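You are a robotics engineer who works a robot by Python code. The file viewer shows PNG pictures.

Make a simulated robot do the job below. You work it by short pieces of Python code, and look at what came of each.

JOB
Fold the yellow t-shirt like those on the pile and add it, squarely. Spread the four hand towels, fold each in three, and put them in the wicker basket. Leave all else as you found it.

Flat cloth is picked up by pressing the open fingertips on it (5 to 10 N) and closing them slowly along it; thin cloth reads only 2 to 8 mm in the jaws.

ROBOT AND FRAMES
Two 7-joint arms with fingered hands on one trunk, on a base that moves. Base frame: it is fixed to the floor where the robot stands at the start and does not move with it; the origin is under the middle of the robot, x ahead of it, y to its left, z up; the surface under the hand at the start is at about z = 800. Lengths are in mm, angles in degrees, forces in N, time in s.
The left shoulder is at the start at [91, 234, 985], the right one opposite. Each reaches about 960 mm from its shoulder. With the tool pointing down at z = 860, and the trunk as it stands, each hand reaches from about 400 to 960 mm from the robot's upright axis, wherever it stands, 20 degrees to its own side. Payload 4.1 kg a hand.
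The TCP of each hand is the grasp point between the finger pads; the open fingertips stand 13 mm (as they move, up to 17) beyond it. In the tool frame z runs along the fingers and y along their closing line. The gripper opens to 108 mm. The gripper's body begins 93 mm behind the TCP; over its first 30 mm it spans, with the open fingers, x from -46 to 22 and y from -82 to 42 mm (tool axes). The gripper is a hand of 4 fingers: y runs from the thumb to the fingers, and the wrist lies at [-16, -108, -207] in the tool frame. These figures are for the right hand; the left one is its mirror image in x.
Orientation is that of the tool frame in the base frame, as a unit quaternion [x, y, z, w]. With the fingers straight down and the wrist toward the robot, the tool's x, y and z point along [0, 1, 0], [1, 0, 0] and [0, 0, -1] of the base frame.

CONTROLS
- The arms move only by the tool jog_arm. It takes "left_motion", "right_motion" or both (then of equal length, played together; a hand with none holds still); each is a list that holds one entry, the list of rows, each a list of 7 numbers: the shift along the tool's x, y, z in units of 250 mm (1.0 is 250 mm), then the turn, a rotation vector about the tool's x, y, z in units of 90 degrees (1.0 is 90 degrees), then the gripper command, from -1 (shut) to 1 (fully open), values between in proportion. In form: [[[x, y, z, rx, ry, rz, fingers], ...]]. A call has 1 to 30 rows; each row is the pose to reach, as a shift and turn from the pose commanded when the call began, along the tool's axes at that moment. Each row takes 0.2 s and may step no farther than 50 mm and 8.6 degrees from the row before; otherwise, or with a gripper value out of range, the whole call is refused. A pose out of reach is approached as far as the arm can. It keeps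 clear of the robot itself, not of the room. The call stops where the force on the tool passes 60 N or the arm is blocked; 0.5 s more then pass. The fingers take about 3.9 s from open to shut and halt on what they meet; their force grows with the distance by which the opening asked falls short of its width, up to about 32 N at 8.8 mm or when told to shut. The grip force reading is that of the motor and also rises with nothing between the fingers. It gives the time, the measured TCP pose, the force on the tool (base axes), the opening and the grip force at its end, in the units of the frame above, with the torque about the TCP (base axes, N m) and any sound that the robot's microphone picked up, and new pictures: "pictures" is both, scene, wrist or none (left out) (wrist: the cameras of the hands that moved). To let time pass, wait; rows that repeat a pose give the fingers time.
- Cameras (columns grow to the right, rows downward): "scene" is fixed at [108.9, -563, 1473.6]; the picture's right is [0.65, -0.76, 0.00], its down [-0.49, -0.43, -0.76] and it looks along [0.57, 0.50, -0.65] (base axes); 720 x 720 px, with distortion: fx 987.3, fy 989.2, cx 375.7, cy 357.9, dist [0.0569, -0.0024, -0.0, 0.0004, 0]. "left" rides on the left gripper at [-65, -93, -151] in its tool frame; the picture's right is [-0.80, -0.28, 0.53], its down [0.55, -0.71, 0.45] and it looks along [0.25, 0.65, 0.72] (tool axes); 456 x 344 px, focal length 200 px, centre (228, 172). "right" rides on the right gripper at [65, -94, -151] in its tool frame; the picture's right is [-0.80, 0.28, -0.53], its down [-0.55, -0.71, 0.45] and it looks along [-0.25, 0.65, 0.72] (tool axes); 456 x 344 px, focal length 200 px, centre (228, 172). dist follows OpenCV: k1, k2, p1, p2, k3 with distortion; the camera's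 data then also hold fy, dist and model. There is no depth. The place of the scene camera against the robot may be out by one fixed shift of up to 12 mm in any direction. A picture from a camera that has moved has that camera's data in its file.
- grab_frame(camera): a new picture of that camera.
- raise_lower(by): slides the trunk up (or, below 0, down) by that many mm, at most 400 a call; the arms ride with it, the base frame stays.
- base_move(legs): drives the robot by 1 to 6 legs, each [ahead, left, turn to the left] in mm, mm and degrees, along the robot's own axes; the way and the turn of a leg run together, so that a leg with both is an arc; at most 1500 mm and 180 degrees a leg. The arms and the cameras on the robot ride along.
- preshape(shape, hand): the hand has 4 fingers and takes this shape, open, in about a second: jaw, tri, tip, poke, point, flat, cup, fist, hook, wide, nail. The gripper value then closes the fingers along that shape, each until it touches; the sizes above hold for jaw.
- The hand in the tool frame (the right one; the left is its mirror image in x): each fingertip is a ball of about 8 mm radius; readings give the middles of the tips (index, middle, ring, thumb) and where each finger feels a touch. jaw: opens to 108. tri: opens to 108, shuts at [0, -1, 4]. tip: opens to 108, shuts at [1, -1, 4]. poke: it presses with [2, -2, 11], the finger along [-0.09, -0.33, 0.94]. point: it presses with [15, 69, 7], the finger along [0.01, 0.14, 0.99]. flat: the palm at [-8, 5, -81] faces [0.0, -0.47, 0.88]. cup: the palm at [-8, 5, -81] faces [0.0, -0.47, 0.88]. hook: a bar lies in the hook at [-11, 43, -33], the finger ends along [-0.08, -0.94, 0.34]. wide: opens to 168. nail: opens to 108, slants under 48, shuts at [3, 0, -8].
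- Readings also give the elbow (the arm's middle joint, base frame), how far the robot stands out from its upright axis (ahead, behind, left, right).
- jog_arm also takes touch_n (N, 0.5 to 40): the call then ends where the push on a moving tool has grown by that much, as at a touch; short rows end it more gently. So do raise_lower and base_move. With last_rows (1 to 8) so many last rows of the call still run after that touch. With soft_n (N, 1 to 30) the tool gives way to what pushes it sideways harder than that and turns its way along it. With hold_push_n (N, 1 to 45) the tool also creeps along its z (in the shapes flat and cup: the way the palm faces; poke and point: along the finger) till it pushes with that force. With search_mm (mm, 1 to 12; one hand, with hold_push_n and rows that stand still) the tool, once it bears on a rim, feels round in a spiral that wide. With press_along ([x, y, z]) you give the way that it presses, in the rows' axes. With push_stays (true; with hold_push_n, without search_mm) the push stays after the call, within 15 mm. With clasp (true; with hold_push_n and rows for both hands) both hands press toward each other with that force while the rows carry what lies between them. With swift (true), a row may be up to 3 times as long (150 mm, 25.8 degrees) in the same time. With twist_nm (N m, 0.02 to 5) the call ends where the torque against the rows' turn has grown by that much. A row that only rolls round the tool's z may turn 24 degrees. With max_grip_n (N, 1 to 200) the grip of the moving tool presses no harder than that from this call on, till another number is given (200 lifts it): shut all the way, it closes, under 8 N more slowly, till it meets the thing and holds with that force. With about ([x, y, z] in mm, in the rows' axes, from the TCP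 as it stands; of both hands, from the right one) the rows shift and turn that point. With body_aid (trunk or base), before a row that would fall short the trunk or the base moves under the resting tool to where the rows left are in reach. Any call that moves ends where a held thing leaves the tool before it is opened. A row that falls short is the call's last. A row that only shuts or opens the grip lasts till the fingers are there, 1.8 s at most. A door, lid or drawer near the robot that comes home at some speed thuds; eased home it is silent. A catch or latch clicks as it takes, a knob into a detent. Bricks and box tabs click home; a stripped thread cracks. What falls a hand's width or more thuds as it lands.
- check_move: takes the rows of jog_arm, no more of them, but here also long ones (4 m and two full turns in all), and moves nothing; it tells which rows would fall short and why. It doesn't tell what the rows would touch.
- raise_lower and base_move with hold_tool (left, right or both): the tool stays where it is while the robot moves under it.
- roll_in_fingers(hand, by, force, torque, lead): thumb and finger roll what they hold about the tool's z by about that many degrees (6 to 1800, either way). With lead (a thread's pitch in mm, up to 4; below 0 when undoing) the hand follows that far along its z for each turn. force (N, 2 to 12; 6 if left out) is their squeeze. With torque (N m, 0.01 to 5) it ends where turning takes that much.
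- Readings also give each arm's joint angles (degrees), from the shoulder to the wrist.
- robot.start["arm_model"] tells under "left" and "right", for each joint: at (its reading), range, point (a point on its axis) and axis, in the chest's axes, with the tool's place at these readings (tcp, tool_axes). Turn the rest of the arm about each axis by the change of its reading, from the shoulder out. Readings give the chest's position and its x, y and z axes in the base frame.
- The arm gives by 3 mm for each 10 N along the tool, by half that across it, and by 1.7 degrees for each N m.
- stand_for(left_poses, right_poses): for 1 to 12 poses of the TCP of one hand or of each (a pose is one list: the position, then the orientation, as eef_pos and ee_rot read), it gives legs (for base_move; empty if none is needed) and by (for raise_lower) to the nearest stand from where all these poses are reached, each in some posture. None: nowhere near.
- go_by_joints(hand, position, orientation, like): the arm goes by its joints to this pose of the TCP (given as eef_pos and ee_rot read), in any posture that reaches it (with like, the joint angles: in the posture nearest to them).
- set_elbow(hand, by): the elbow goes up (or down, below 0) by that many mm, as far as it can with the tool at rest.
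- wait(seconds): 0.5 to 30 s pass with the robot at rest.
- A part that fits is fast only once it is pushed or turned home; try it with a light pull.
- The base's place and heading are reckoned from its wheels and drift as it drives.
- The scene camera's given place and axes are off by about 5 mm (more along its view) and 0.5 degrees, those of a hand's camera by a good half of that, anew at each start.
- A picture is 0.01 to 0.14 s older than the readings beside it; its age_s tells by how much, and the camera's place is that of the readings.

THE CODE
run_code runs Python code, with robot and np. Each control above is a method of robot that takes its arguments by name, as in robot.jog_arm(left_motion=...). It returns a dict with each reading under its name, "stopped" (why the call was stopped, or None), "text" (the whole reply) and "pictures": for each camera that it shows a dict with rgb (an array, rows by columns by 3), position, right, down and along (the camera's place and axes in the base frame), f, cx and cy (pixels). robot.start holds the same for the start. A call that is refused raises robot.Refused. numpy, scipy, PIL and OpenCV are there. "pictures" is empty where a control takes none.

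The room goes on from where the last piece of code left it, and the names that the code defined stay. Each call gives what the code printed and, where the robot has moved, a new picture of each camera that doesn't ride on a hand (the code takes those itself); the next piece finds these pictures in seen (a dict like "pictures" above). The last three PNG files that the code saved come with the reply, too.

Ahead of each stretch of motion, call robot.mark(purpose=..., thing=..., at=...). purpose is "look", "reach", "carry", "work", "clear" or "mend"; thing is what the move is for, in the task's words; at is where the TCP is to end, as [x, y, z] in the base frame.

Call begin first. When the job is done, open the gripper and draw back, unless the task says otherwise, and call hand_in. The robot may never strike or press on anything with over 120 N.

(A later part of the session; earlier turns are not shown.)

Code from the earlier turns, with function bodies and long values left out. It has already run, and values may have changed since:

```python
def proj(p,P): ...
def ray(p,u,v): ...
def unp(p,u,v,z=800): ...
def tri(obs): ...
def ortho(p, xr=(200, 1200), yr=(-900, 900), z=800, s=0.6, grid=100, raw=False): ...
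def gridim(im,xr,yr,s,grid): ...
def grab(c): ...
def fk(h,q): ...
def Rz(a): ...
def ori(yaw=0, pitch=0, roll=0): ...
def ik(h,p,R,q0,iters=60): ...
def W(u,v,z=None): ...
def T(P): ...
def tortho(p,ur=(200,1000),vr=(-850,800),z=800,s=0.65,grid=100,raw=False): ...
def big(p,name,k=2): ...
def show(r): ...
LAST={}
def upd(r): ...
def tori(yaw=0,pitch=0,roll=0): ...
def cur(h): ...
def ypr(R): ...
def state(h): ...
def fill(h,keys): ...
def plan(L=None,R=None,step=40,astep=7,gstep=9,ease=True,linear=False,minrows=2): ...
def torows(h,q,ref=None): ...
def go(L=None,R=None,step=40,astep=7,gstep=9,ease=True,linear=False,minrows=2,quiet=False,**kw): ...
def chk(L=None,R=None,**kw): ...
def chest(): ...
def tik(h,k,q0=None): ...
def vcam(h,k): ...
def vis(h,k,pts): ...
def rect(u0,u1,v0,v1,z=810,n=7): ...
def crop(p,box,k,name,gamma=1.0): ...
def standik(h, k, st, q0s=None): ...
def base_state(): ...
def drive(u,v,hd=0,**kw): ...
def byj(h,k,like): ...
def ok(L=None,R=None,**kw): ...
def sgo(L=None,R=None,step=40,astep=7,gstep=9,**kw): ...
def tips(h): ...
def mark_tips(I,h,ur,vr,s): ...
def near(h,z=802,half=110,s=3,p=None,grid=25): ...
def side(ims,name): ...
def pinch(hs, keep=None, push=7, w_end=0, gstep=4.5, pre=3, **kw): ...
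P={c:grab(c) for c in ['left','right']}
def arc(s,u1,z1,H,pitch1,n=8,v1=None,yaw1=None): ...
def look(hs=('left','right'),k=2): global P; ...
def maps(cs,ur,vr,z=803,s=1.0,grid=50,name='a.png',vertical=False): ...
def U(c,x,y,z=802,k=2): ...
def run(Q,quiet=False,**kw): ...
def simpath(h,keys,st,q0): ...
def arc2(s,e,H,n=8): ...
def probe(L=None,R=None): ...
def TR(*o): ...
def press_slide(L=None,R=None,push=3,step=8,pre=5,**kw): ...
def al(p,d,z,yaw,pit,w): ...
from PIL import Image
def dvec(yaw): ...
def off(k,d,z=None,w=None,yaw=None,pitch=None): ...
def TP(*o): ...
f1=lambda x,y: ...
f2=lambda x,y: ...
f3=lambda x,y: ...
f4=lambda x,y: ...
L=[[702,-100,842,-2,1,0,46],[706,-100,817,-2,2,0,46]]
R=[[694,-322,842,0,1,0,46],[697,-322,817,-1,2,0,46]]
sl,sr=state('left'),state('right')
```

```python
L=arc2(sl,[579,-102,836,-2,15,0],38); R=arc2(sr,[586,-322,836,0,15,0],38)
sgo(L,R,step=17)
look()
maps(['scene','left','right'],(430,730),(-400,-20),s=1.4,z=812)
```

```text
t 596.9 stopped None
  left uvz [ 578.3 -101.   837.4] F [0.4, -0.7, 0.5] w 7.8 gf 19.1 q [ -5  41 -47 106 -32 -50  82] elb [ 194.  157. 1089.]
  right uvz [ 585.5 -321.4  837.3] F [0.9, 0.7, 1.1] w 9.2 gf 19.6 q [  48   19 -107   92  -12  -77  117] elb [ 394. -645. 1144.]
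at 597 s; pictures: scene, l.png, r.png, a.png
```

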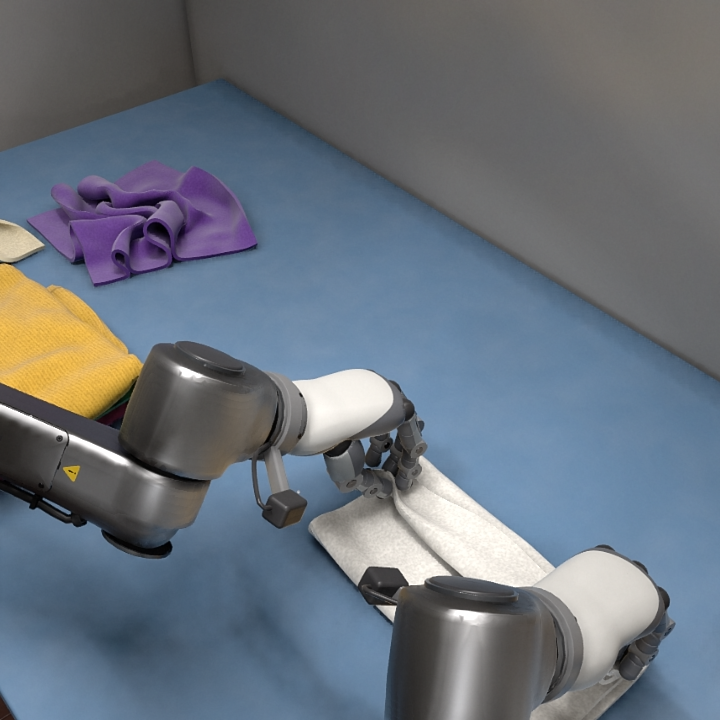

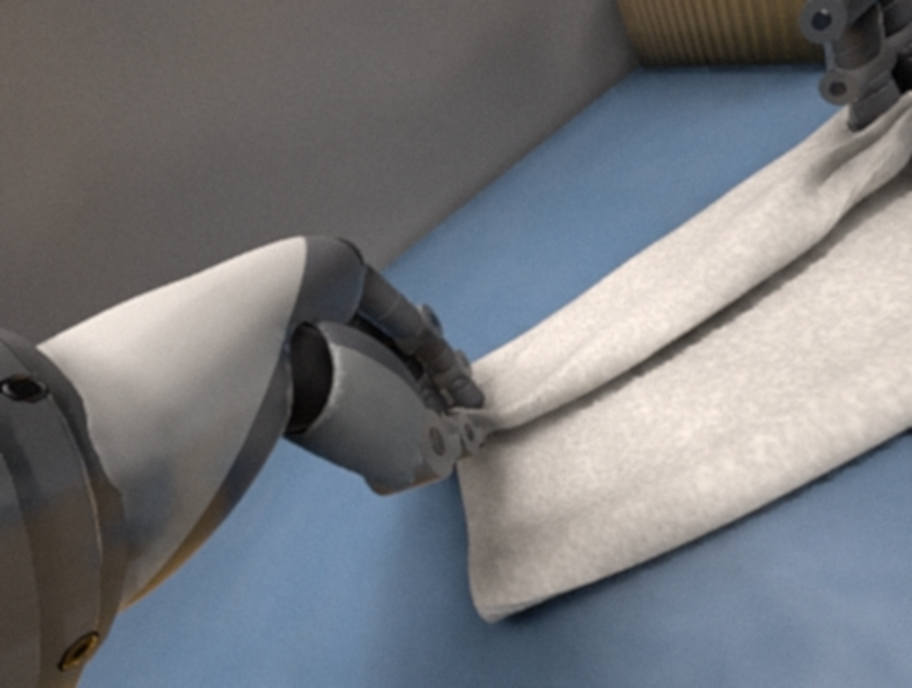

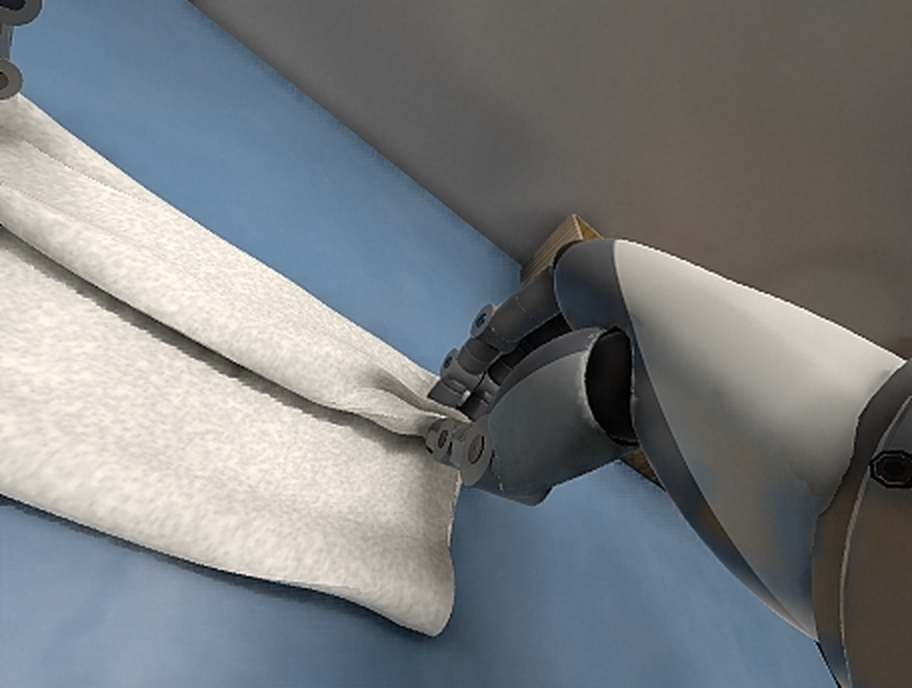

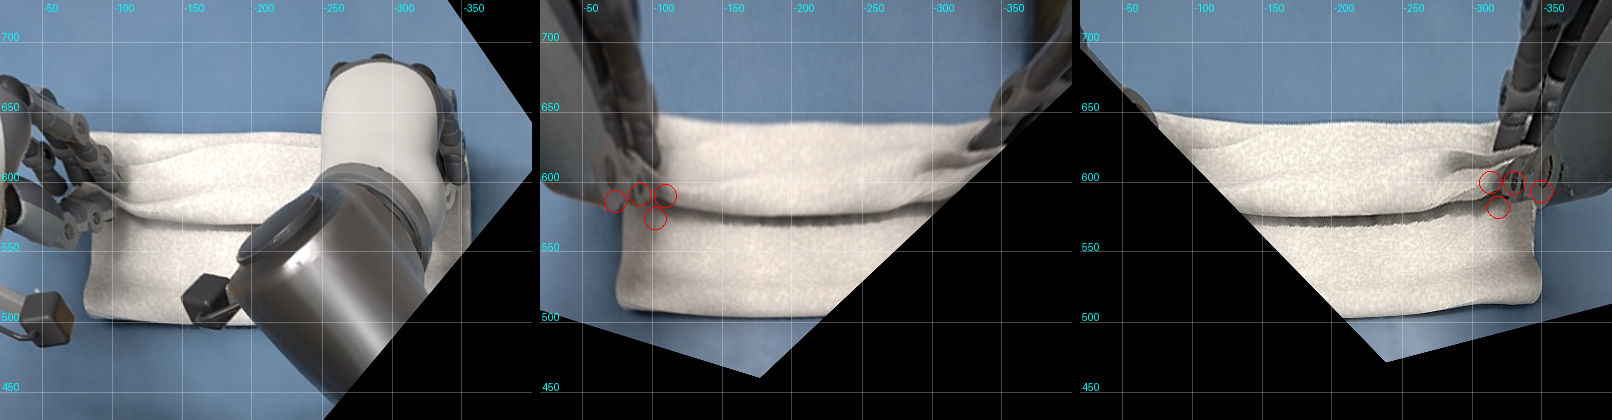

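```python
robot.mark(purpose='work',thing='white hand towel: brush the hem flat',at=list(W(480,-212,832)))
L=[[586,-102,843,-2,2,0,40],[601,-106,843,-4,-11,0,44],[600,-108,832.5,-4,-12,0,44],[550,-108,832,-5,-12,0,44],[484,-108,832.5,-8,-12,0,44],[490,-110,865,-8,-8,0,48],[520,-116,885,-8,-4,0,52]]
R=[[593,-322,843,0,2,0,40],[607,-320,843,1,-11,0,44],[606,-318,832.5,1,-12,0,44],[556,-318,832,2,-12,0,44],[490,-318,832.5,4,-12,0,44],[496,-315,865,5,-8,0,48],[525,-308,885,5,-4,0,52]]
sgo(L,R,step=[15,15,12,15,18,22,25],gstep=8,astep=6)
look()
maps(['scene','left','right'],(430,730),(-400,-20),s=1.4,z=812)
```

```text
t 601.4 stopped None
  left uvz [ 519.9 -116.2  885.3] F [-1.8, -0.9, 0.3] w 50.1 gf 0.2 q [  2  50 -53 126  -2 -70  68] elb [ 244.  194. 1128.]
  right uvz [ 525.9 -308.5  885. ] F [-0.7, 1.1, 0.7] w 49.8 gf 0.1 q [  55   22 -103  110   13  -79  106] elb [ 425. -660. 1189.]
at 601 s; pictures: scene, l.png, r.png, a.png
```

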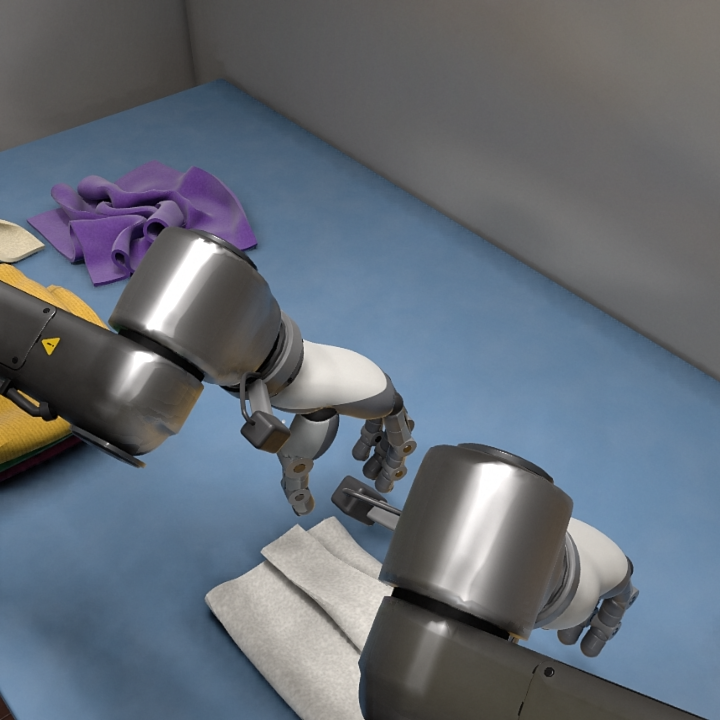

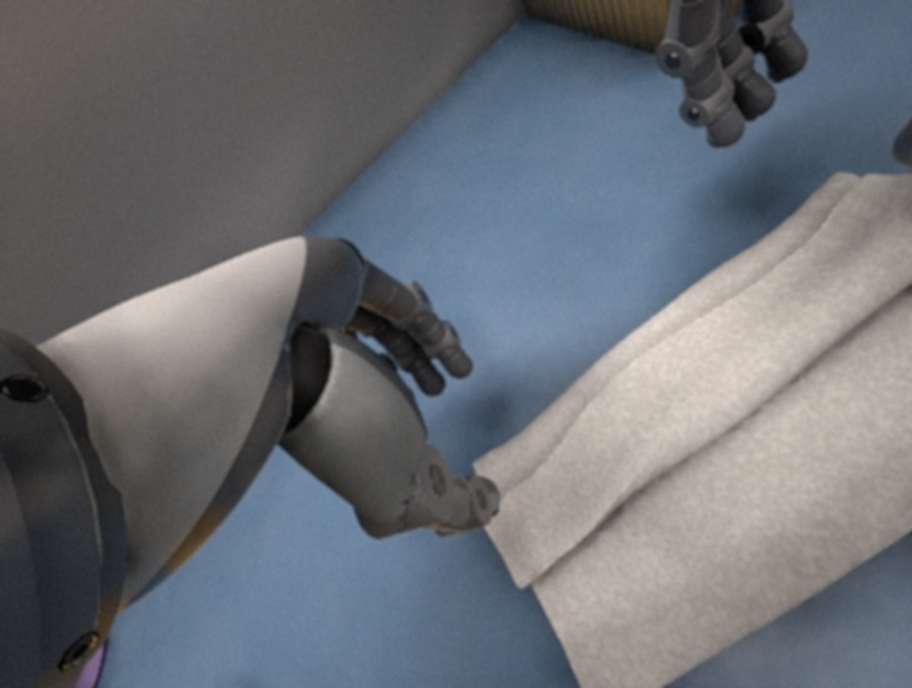

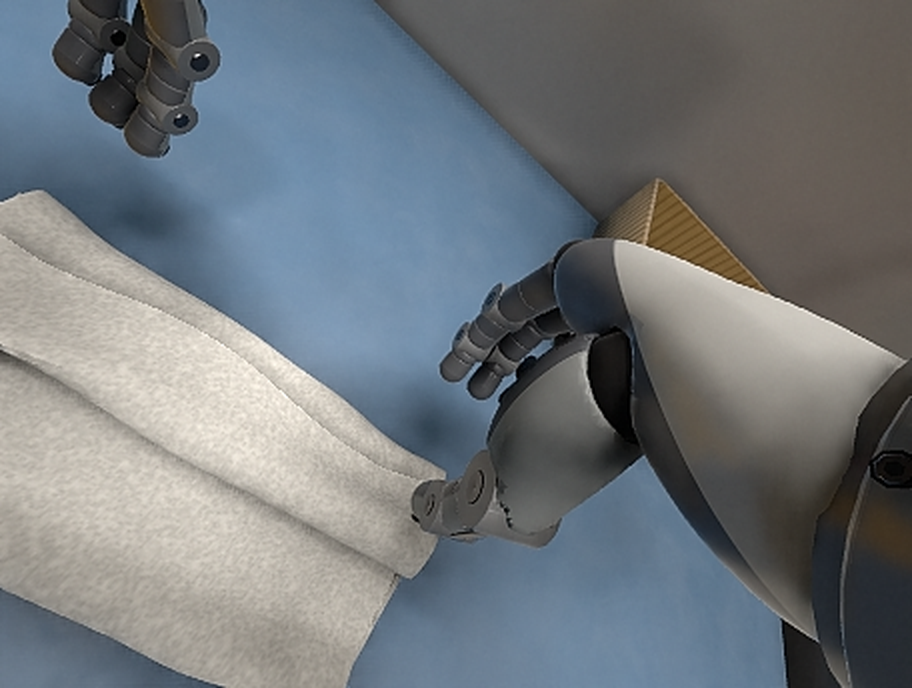

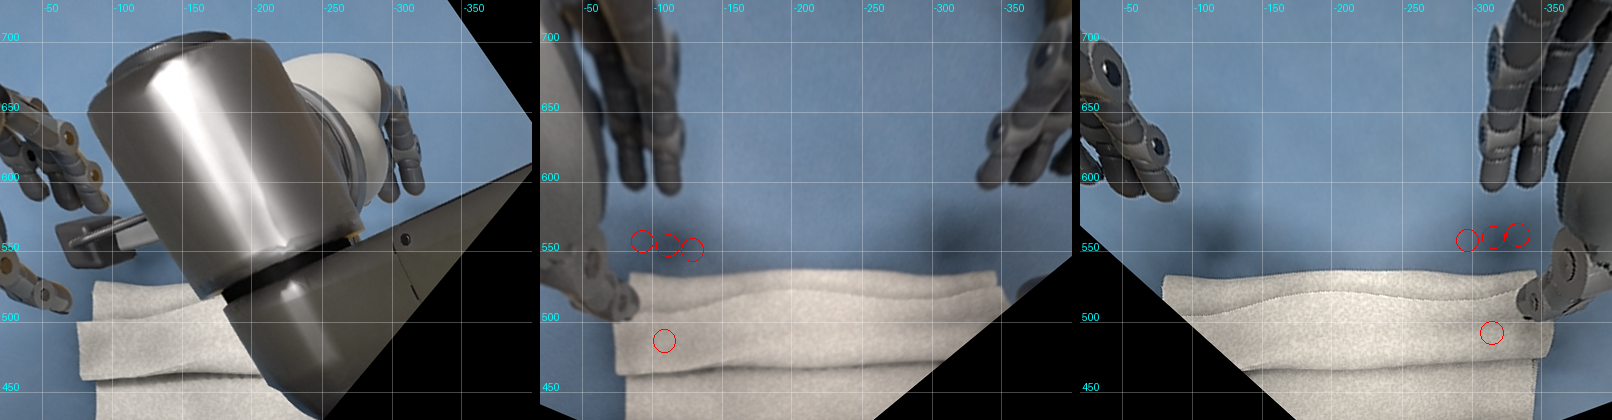

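```python
print('left end: apex2',TR(('left',473,466),('scene',331,517)),TR(('left',473,466),('right',38,190)),'stub corner',TR(('left',484,521),('scene',297,524)),'stub fold',TR(('left',522,589),('scene',261,552)),'apex1',U('scene',205,598,810))
print('right end apex2',TR(('left',840,172),('right',445,472)))
crop(P['scene'],(190,490,400,660),5,'a.png',1.8)
crop(P['left'],(220,70,456,320),4,'b.png',1.8); crop(P['right'],(0,80,240,344),4,'c.png',1.8)
```

```text
left end: apex2 (array([535., -80., 800.]), array([2.5, 2.5])) (array([528., -88., 822.]), array([0.2, 0.2])) stub corner (array([503., -72., 807.]), array([0.5, 0.5])) stub fold (array([463., -72., 801.]), array([0.3, 0.3])) apex1 [399. -87. 810.]
right end apex2 (array([ 536., -345.,  812.]), array([0.8, 0.8]))
at 601 s; pictures: a.png, b.png, c.png
```

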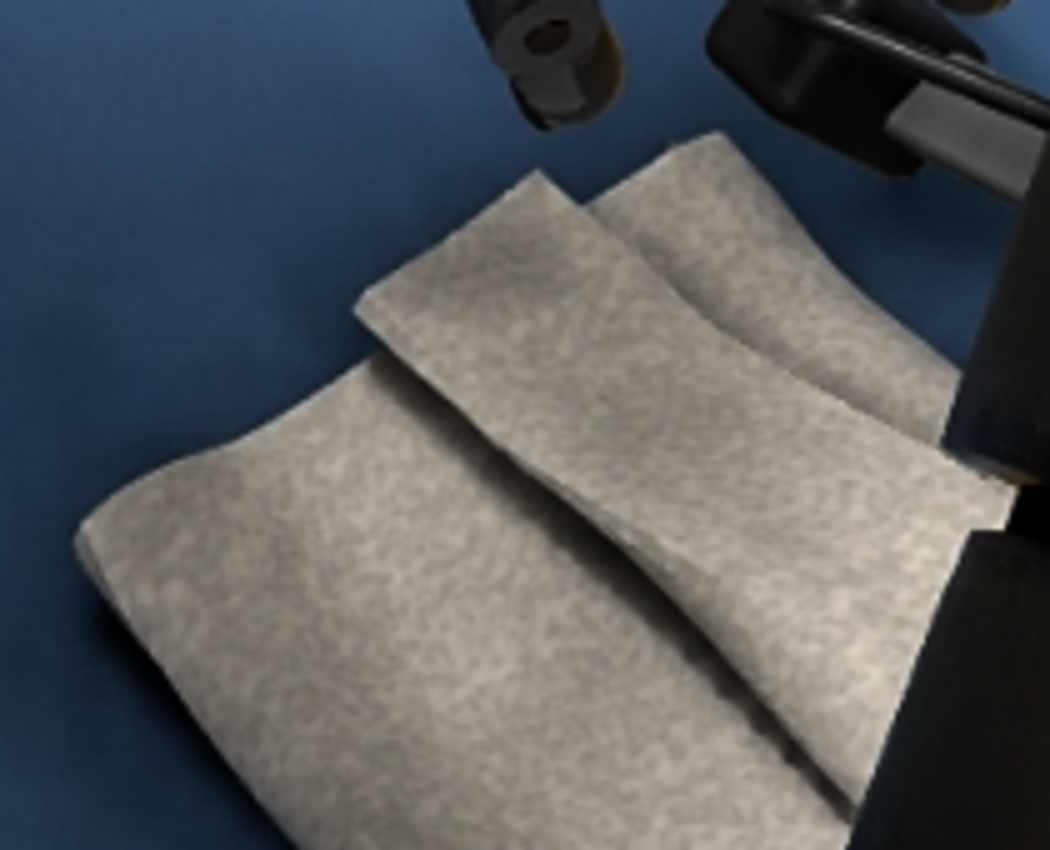

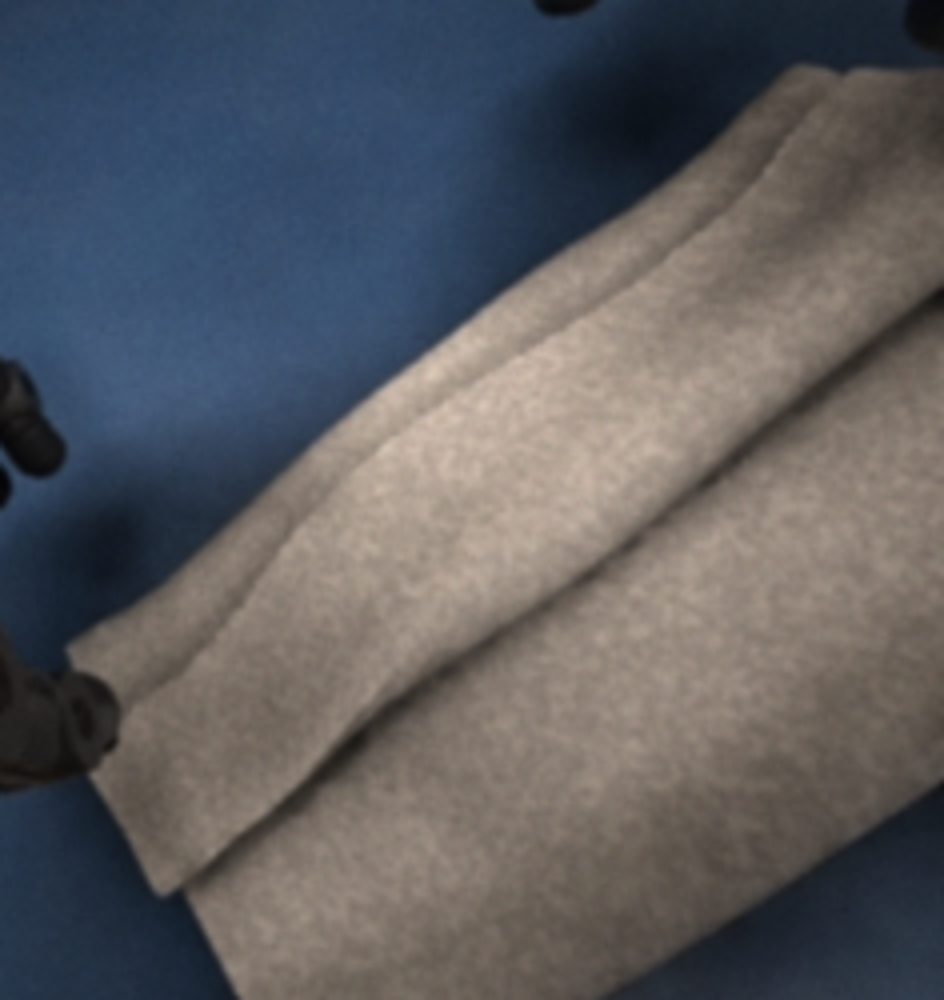

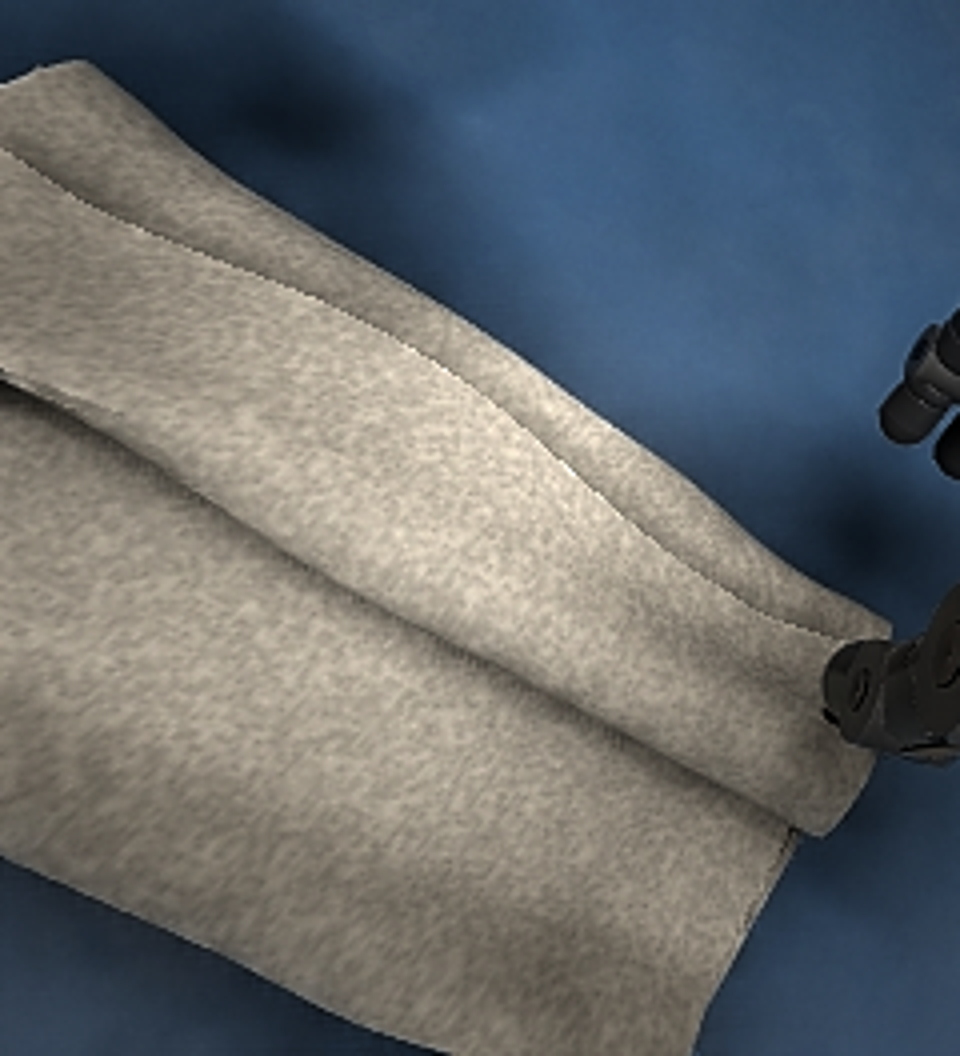

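```python
maps(['left','right'],(430,570),(-370,-50),s=4,z=820,grid=25,vertical=True)
```

```text
at 601 s; pictures: a.png
```

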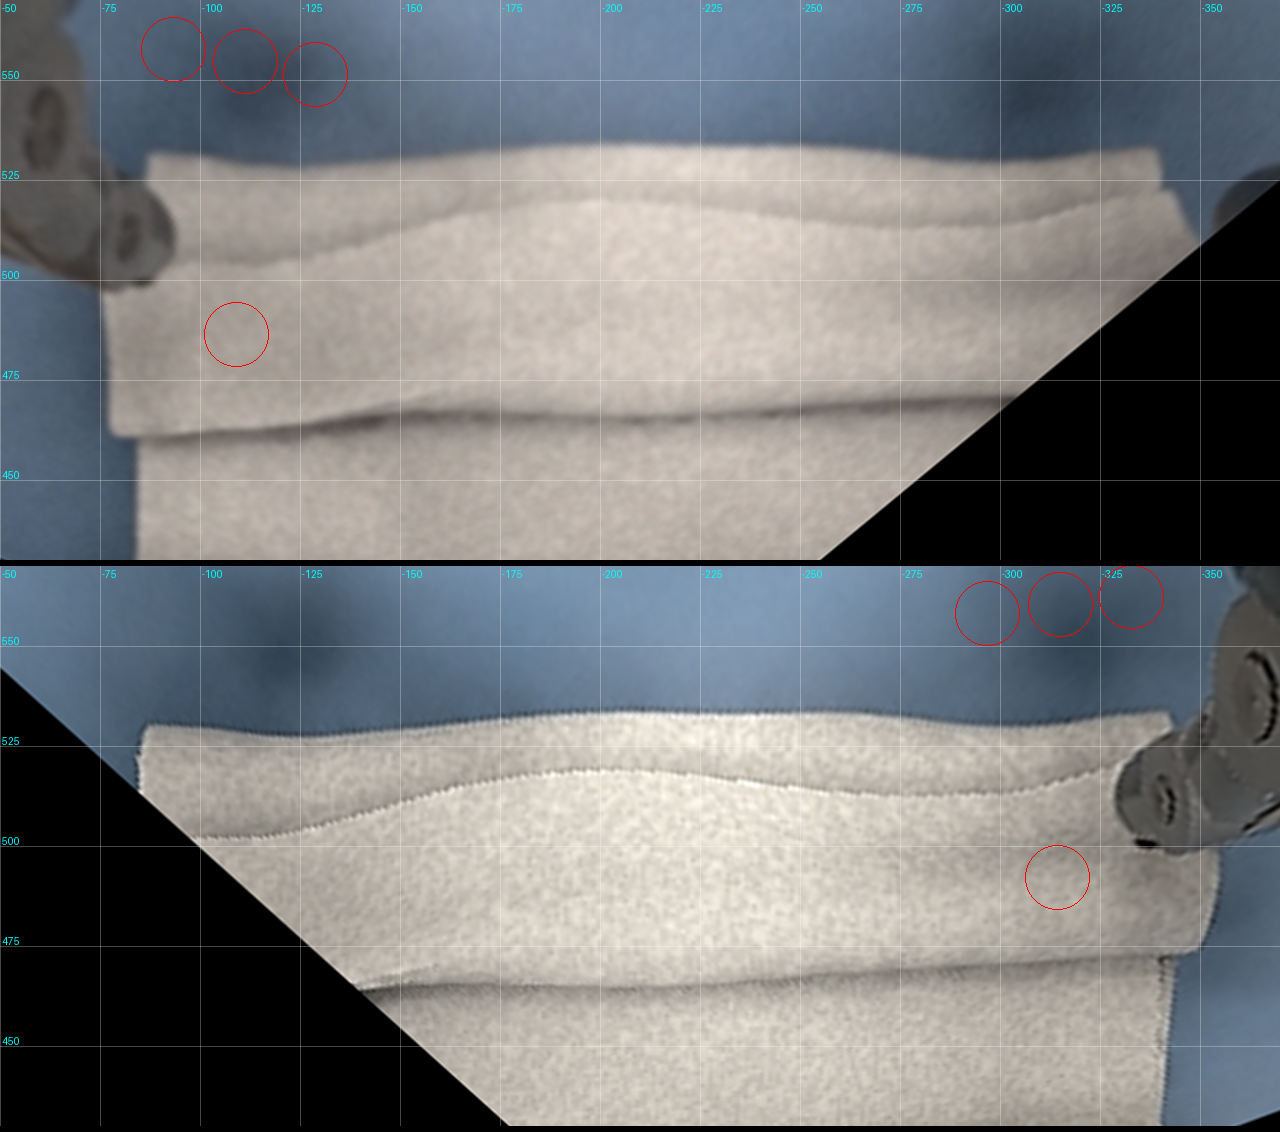

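```python
robot.mark(purpose='mend',thing='white hand towel: turn the hem flat while pinning the fold',at=list(W(470,-206,823)))
L=[[519,-113,850,-4,-8,0,8],[519,-112,835,-4,-10,0,2],[519,-112,824,-4,-10,0,2]]
R=[[523,-300,850,3,-8,0,8],[523,-300,835,3,-10,0,2],[523,-300,824,3,-10,0,2]]
sgo(L,R,step=[22,14,10],gstep=8)
def spread_open(hs,side=+1,w_end=104,gap=4,push=4,gstep=7,pre=3):
    Q={}
    for h in hs:
        s=state(h); rows=[s.copy() for i in range(pre)]; n=int(np.ceil((w_end-s[6])/gstep))
        for i in range(1,n+1):
            k=s.copy(); k[6]=s[6]+(w_end-s[6])*i/n
            k[:2]-=side*dvec(s[3])*(k[6]-s[6])/2
            k[4]=-side*np.degrees(np.arcsin(gap/(k[6]+17)))+(1.2 if side>0 else 1.2)*np.degrees(1/(k[6]+17))
            rows.append(k)
        rows+=[rows[-1].copy()]; Q[h]=np.array(rows)
    return run(Q,hold_push_n=push)
look(); crop(P['left'],(180,100,380,300),3,'a.png',1.6); crop(P['right'],(100,100,300,300),3,'b.png',1.6); side([Image.open('a.png'),Image.open('b.png')],'a.png')
print(tips('left').round(),tips('right').round())
```

```text
t 603.7 stopped None
  left uvz [ 518.4 -112.1  824.5] F [0.7, -0.9, 3.6] w 0.0 gf 0.1 q [  2  46 -54 116   2 -67  69] elb [ 244.  174. 1110.]
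  right uvz [ 523.2 -300.   824.5] F [0.1, -0.1, 1.7] w 0.0 gf 0.1 q [  52   18 -104   99   17  -72  105] elb [ 416. -637. 1166.]
[[ 520. -121.  819.]
 [ 521. -104.  820.]
 [ 522.  -84.  824.]
 [ 508. -112.  822.]] [[ 525. -291.  819.]
 [ 526. -310.  819.]
 [ 528. -327.  823.]
 [ 513. -299.  822.]]
at 604 s; pictures: scene, r.png, b.png, a.png
```

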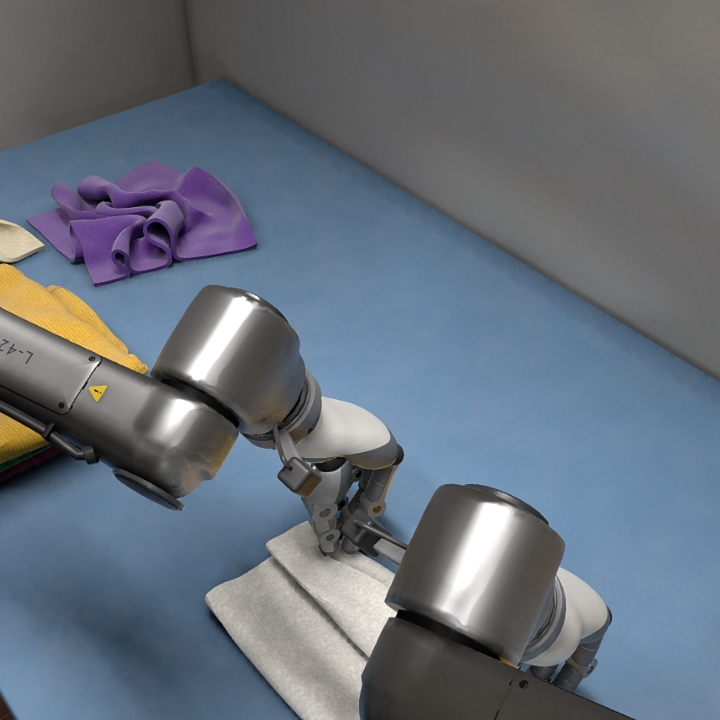

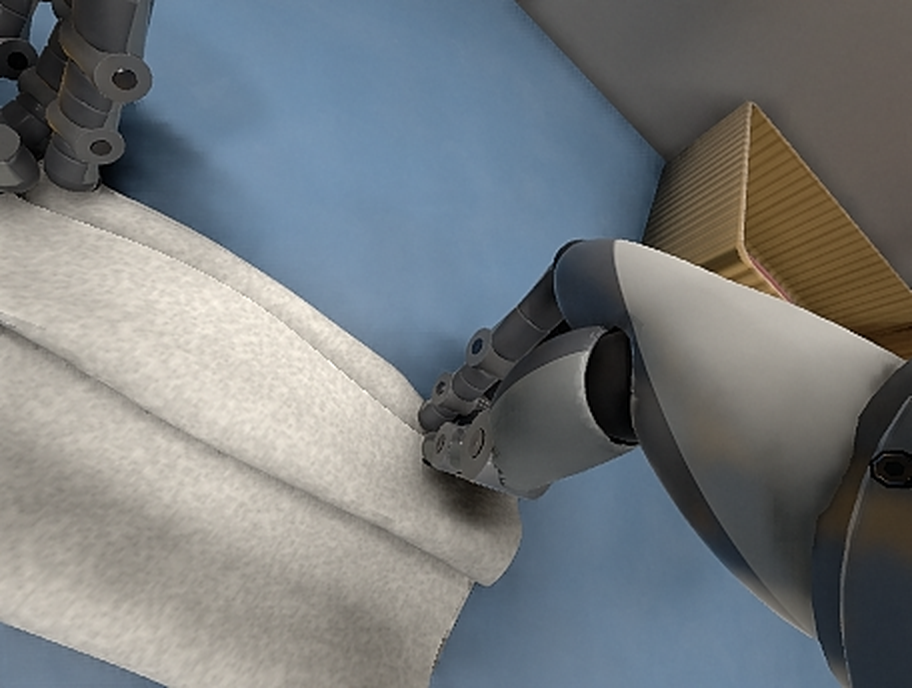

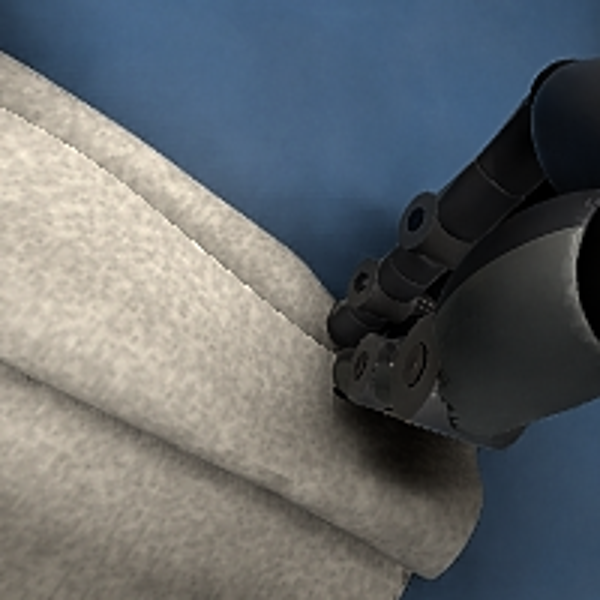

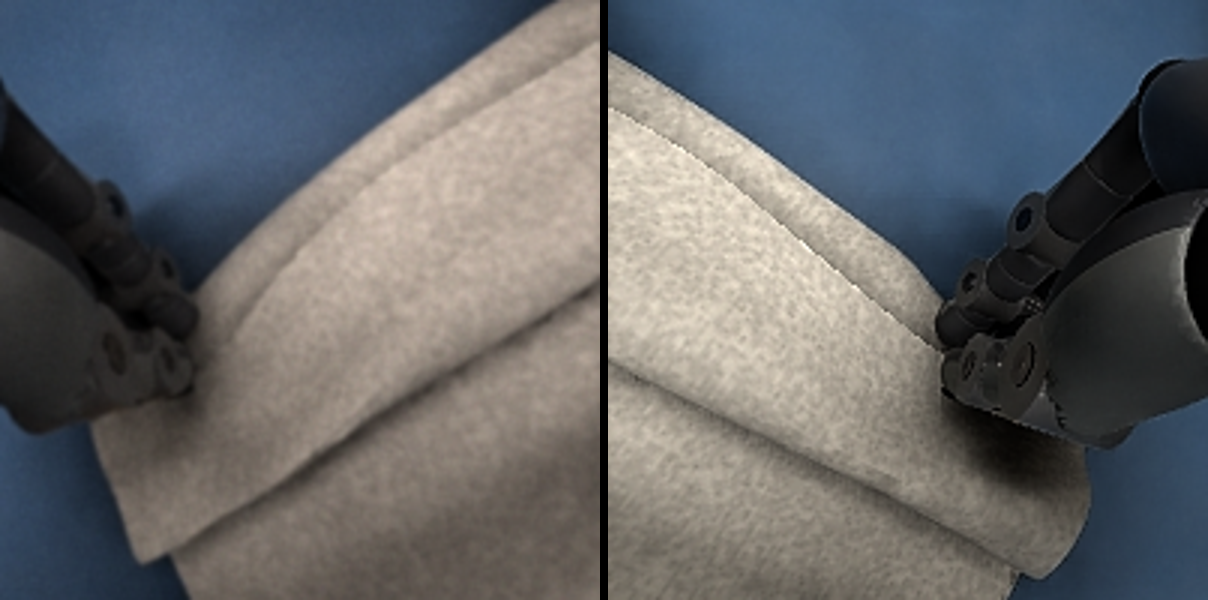

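```python
r=spread_open(['left','right'],side=+1,w_end=104,gap=3.5,push=5,gstep=6)
look(); maps(['scene','left','right'],(360,580),(-390,-30),s=1.5,z=815)
```

```text
t 608.5 stopped None
  left uvz [ 467.7 -108.3  824.3] F [-0.2, -0.9, -0.1] w 103.3 gf 0.1 q [-10  45 -53 118 -18 -61  74] elb [ 167.  179. 1106.]
  right uvz [ 471.9 -302.4  823.6] F [1.6, -0.2, -0.4] w 105.3 gf 0.1 q [  46   19 -108  104    1  -81  111] elb [ 382. -648. 1133.]
at 609 s; pictures: scene, l.png, r.png, a.png
```

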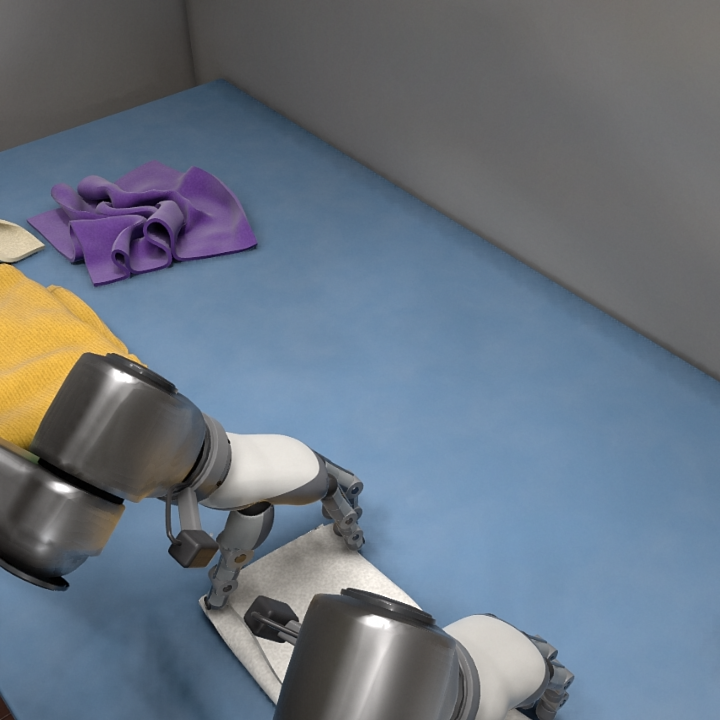

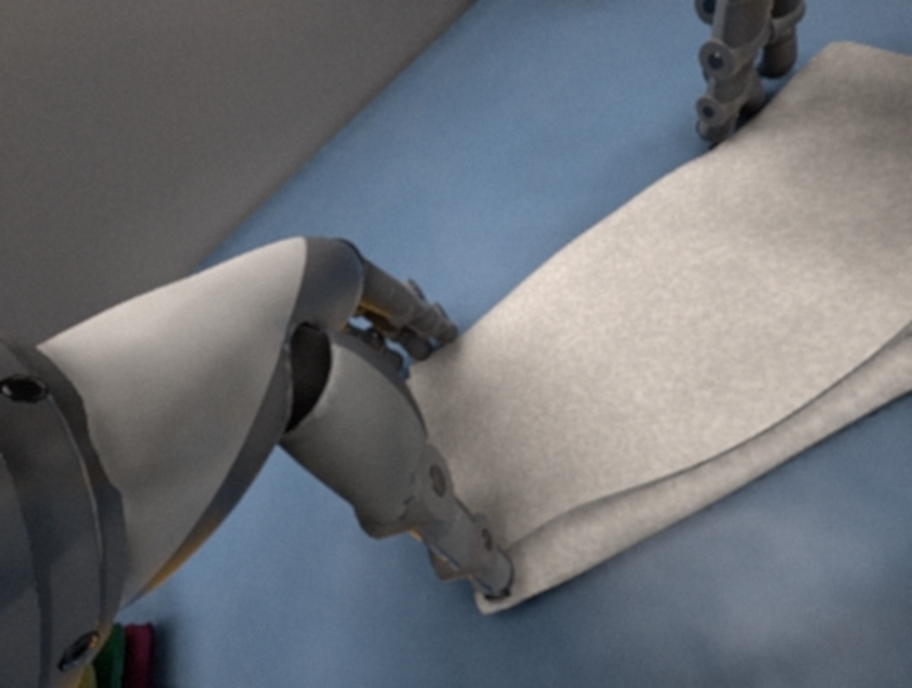

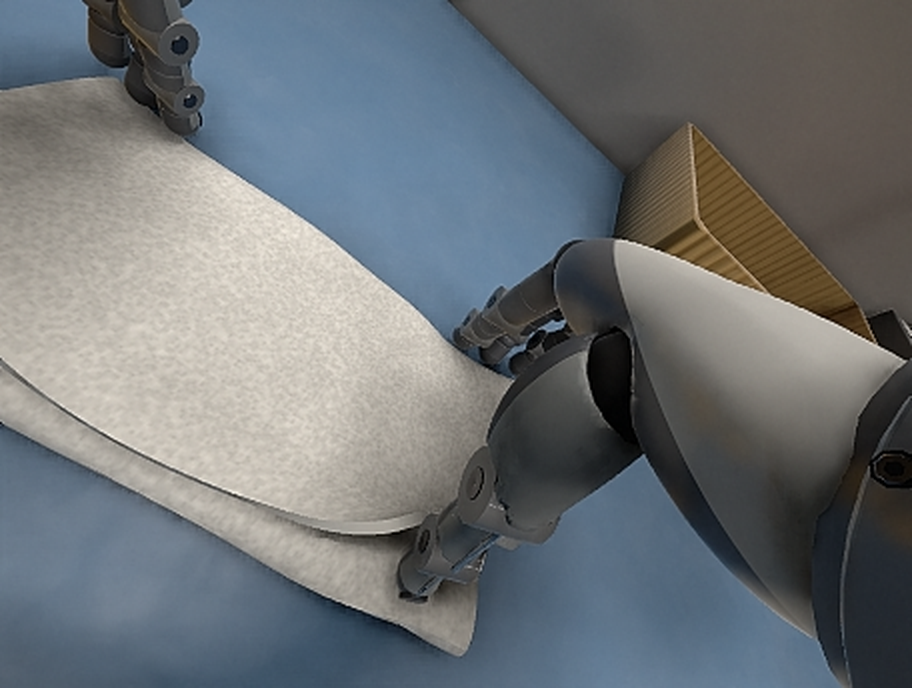

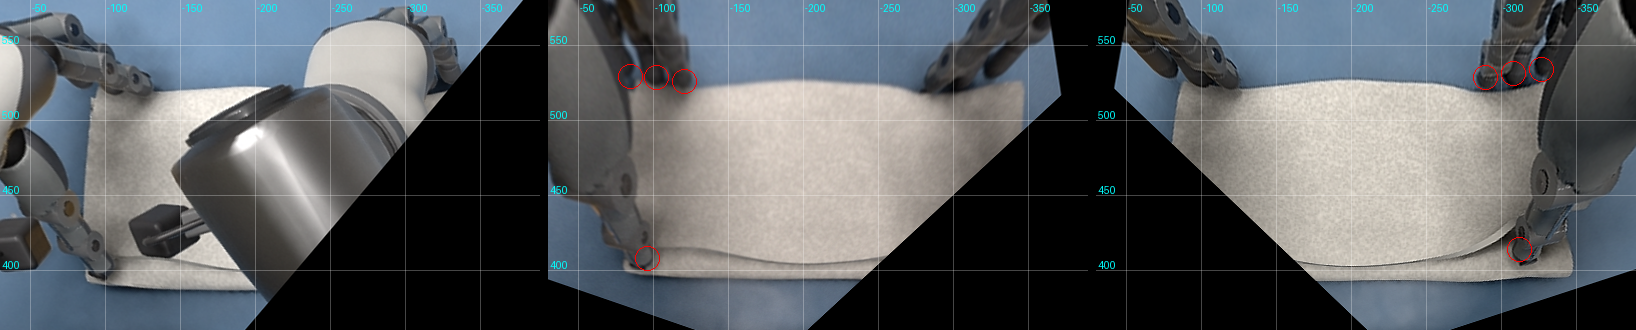

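```python
robot.mark(purpose='reach',thing='folded white hand towel, near fold',at=list(W(425,-212,825)))
L=[[464,-109,850,-4,0,0,104],[428,-116,872,-6,2,0,70]]
R=[[466,-302,850,3,0,0,104],[428,-307,872,5,2,0,70]]
sgo(L,R,step=[18,22],gstep=9)
look(); maps(['scene','left','right'],(360,580),(-390,-30),s=1.5,z=815)
```

```text
t 610.4 stopped None
  left uvz [ 427.8 -116.5  874.6] F [0.9, -0.2, -0.6] w 81.2 gf 7.2 q [-15  46 -55 129 -25 -66  73] elb [ 136.  191. 1120.]
  right uvz [ 427.7 -307.3  875.4] F [1.8, -0.2, 0.8] w 75.0 gf 7.8 q [  45   20 -111  116   -5  -92  112] elb [ 377. -660. 1133.]
at 610 s; pictures: scene, l.png, r.png, a.png
```

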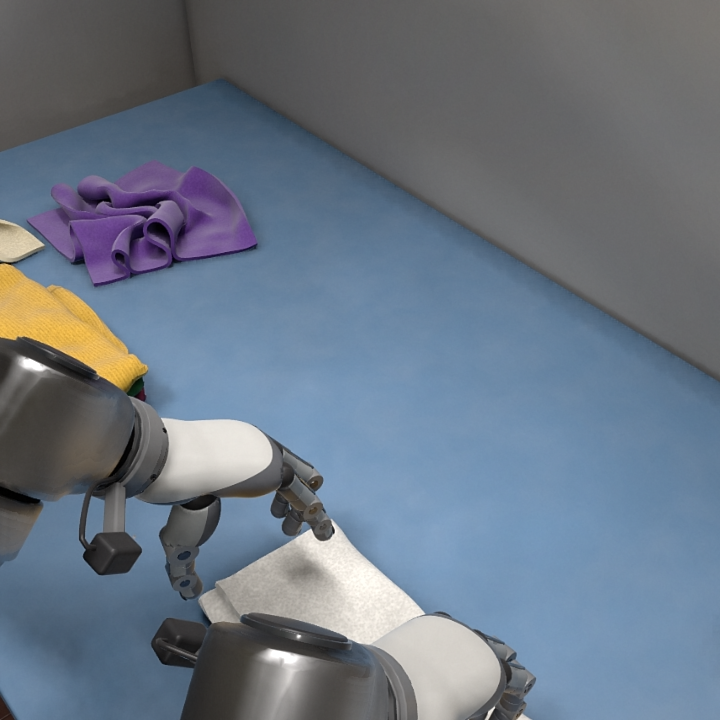

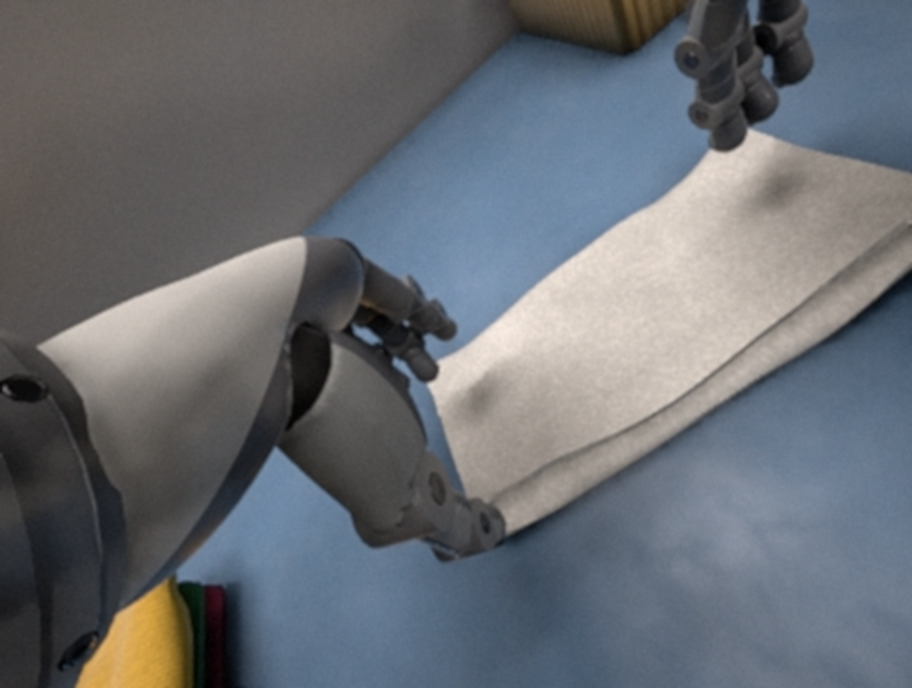

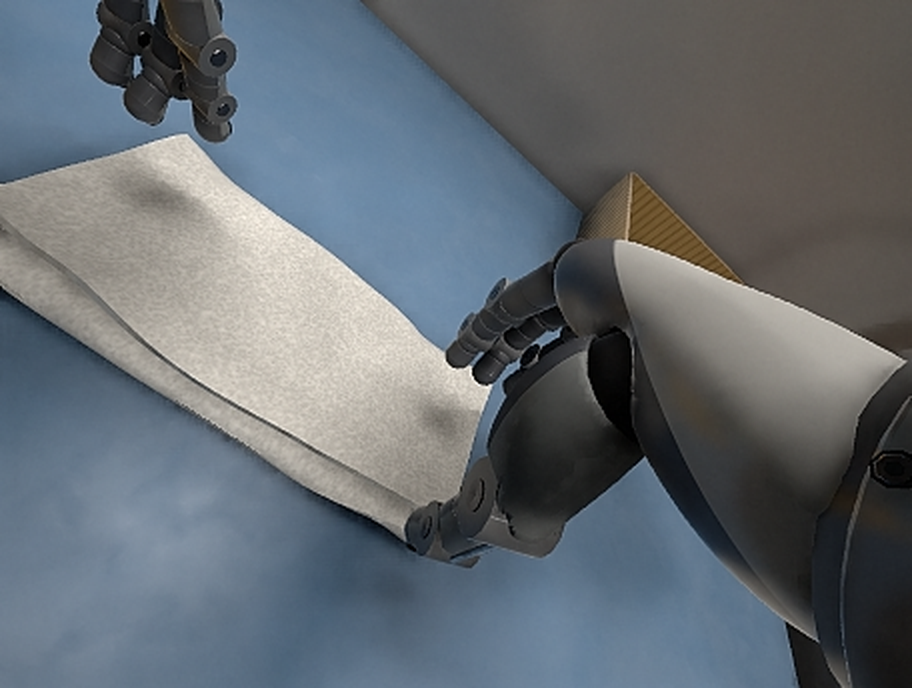

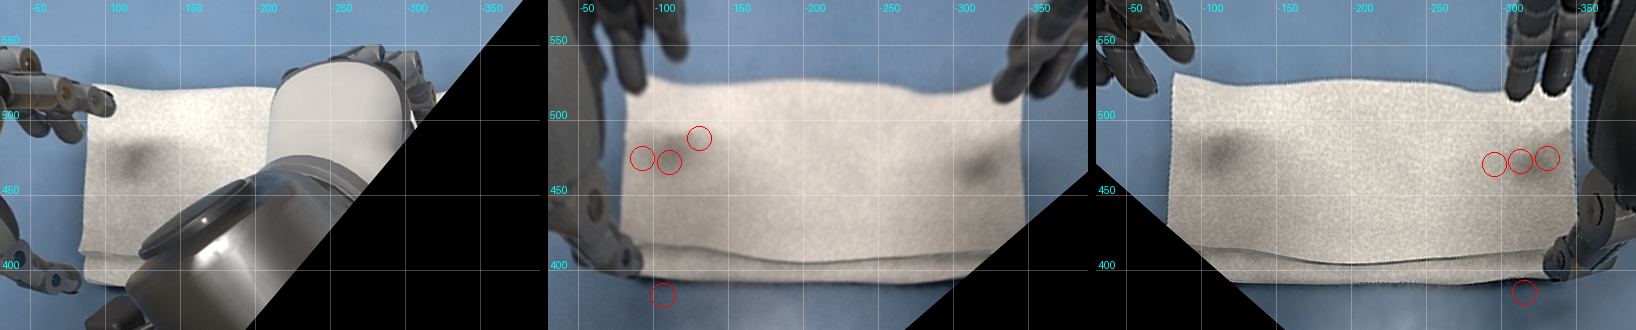

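```python
print(LAST['left_fingertips'],LAST['right_fingertips'])
L=[[423,-117,850,-5,7,0,60],[422,-117,821,-4,9,0,56]]
R=[[424,-307,850,4,7,0,60],[422,-307,821,3,9,0,56]]
sgo(L,R,step=[20,13],gstep=5)
print(LAST['left_fingertips'],LAST['right_fingertips'])
look(); maps(['scene','left','right'],(340,560),(-390,-30),s=1.5,z=810)
```

```text
[[-8.6, 60.7, 4.4], [9.8, 43.1, 4.3], [28.2, 43.9, 0.2], [5.3, -45.7, 2.4]] [[8.0, 43.1, 5.0], [-9.6, 43.7, 4.3], [-27.9, 44.6, -0.2], [-4.9, -43.5, 3.0]]
t 612.4 stopped None
  left uvz [ 422.1 -117.4  820.3] F [-0.9, 0.2, 1.8] w 56.0 gf 0.0 q [-20  42 -53 115 -42 -54  84] elb [  97.  169. 1106.]
  right uvz [ 422.  -307.2  820.7] F [-1.8, 1.0, 1.9] w 56.3 gf 0.2 q [  40   18 -116  105  -16  -90  118] elb [ 348. -647. 1104.]
[[-9.2, 36.7, 3.7], [10.3, 36.3, 3.8], [27.3, 36.6, -0.8], [3.2, -36.2, 3.2]] [[7.9, 35.8, 3.9], [-10.0, 35.2, 4.1], [-27.4, 36.1, -0.2], [-3.1, -36.3, 2.8]]
at 612 s; pictures: scene, l.png, r.png, a.png
```

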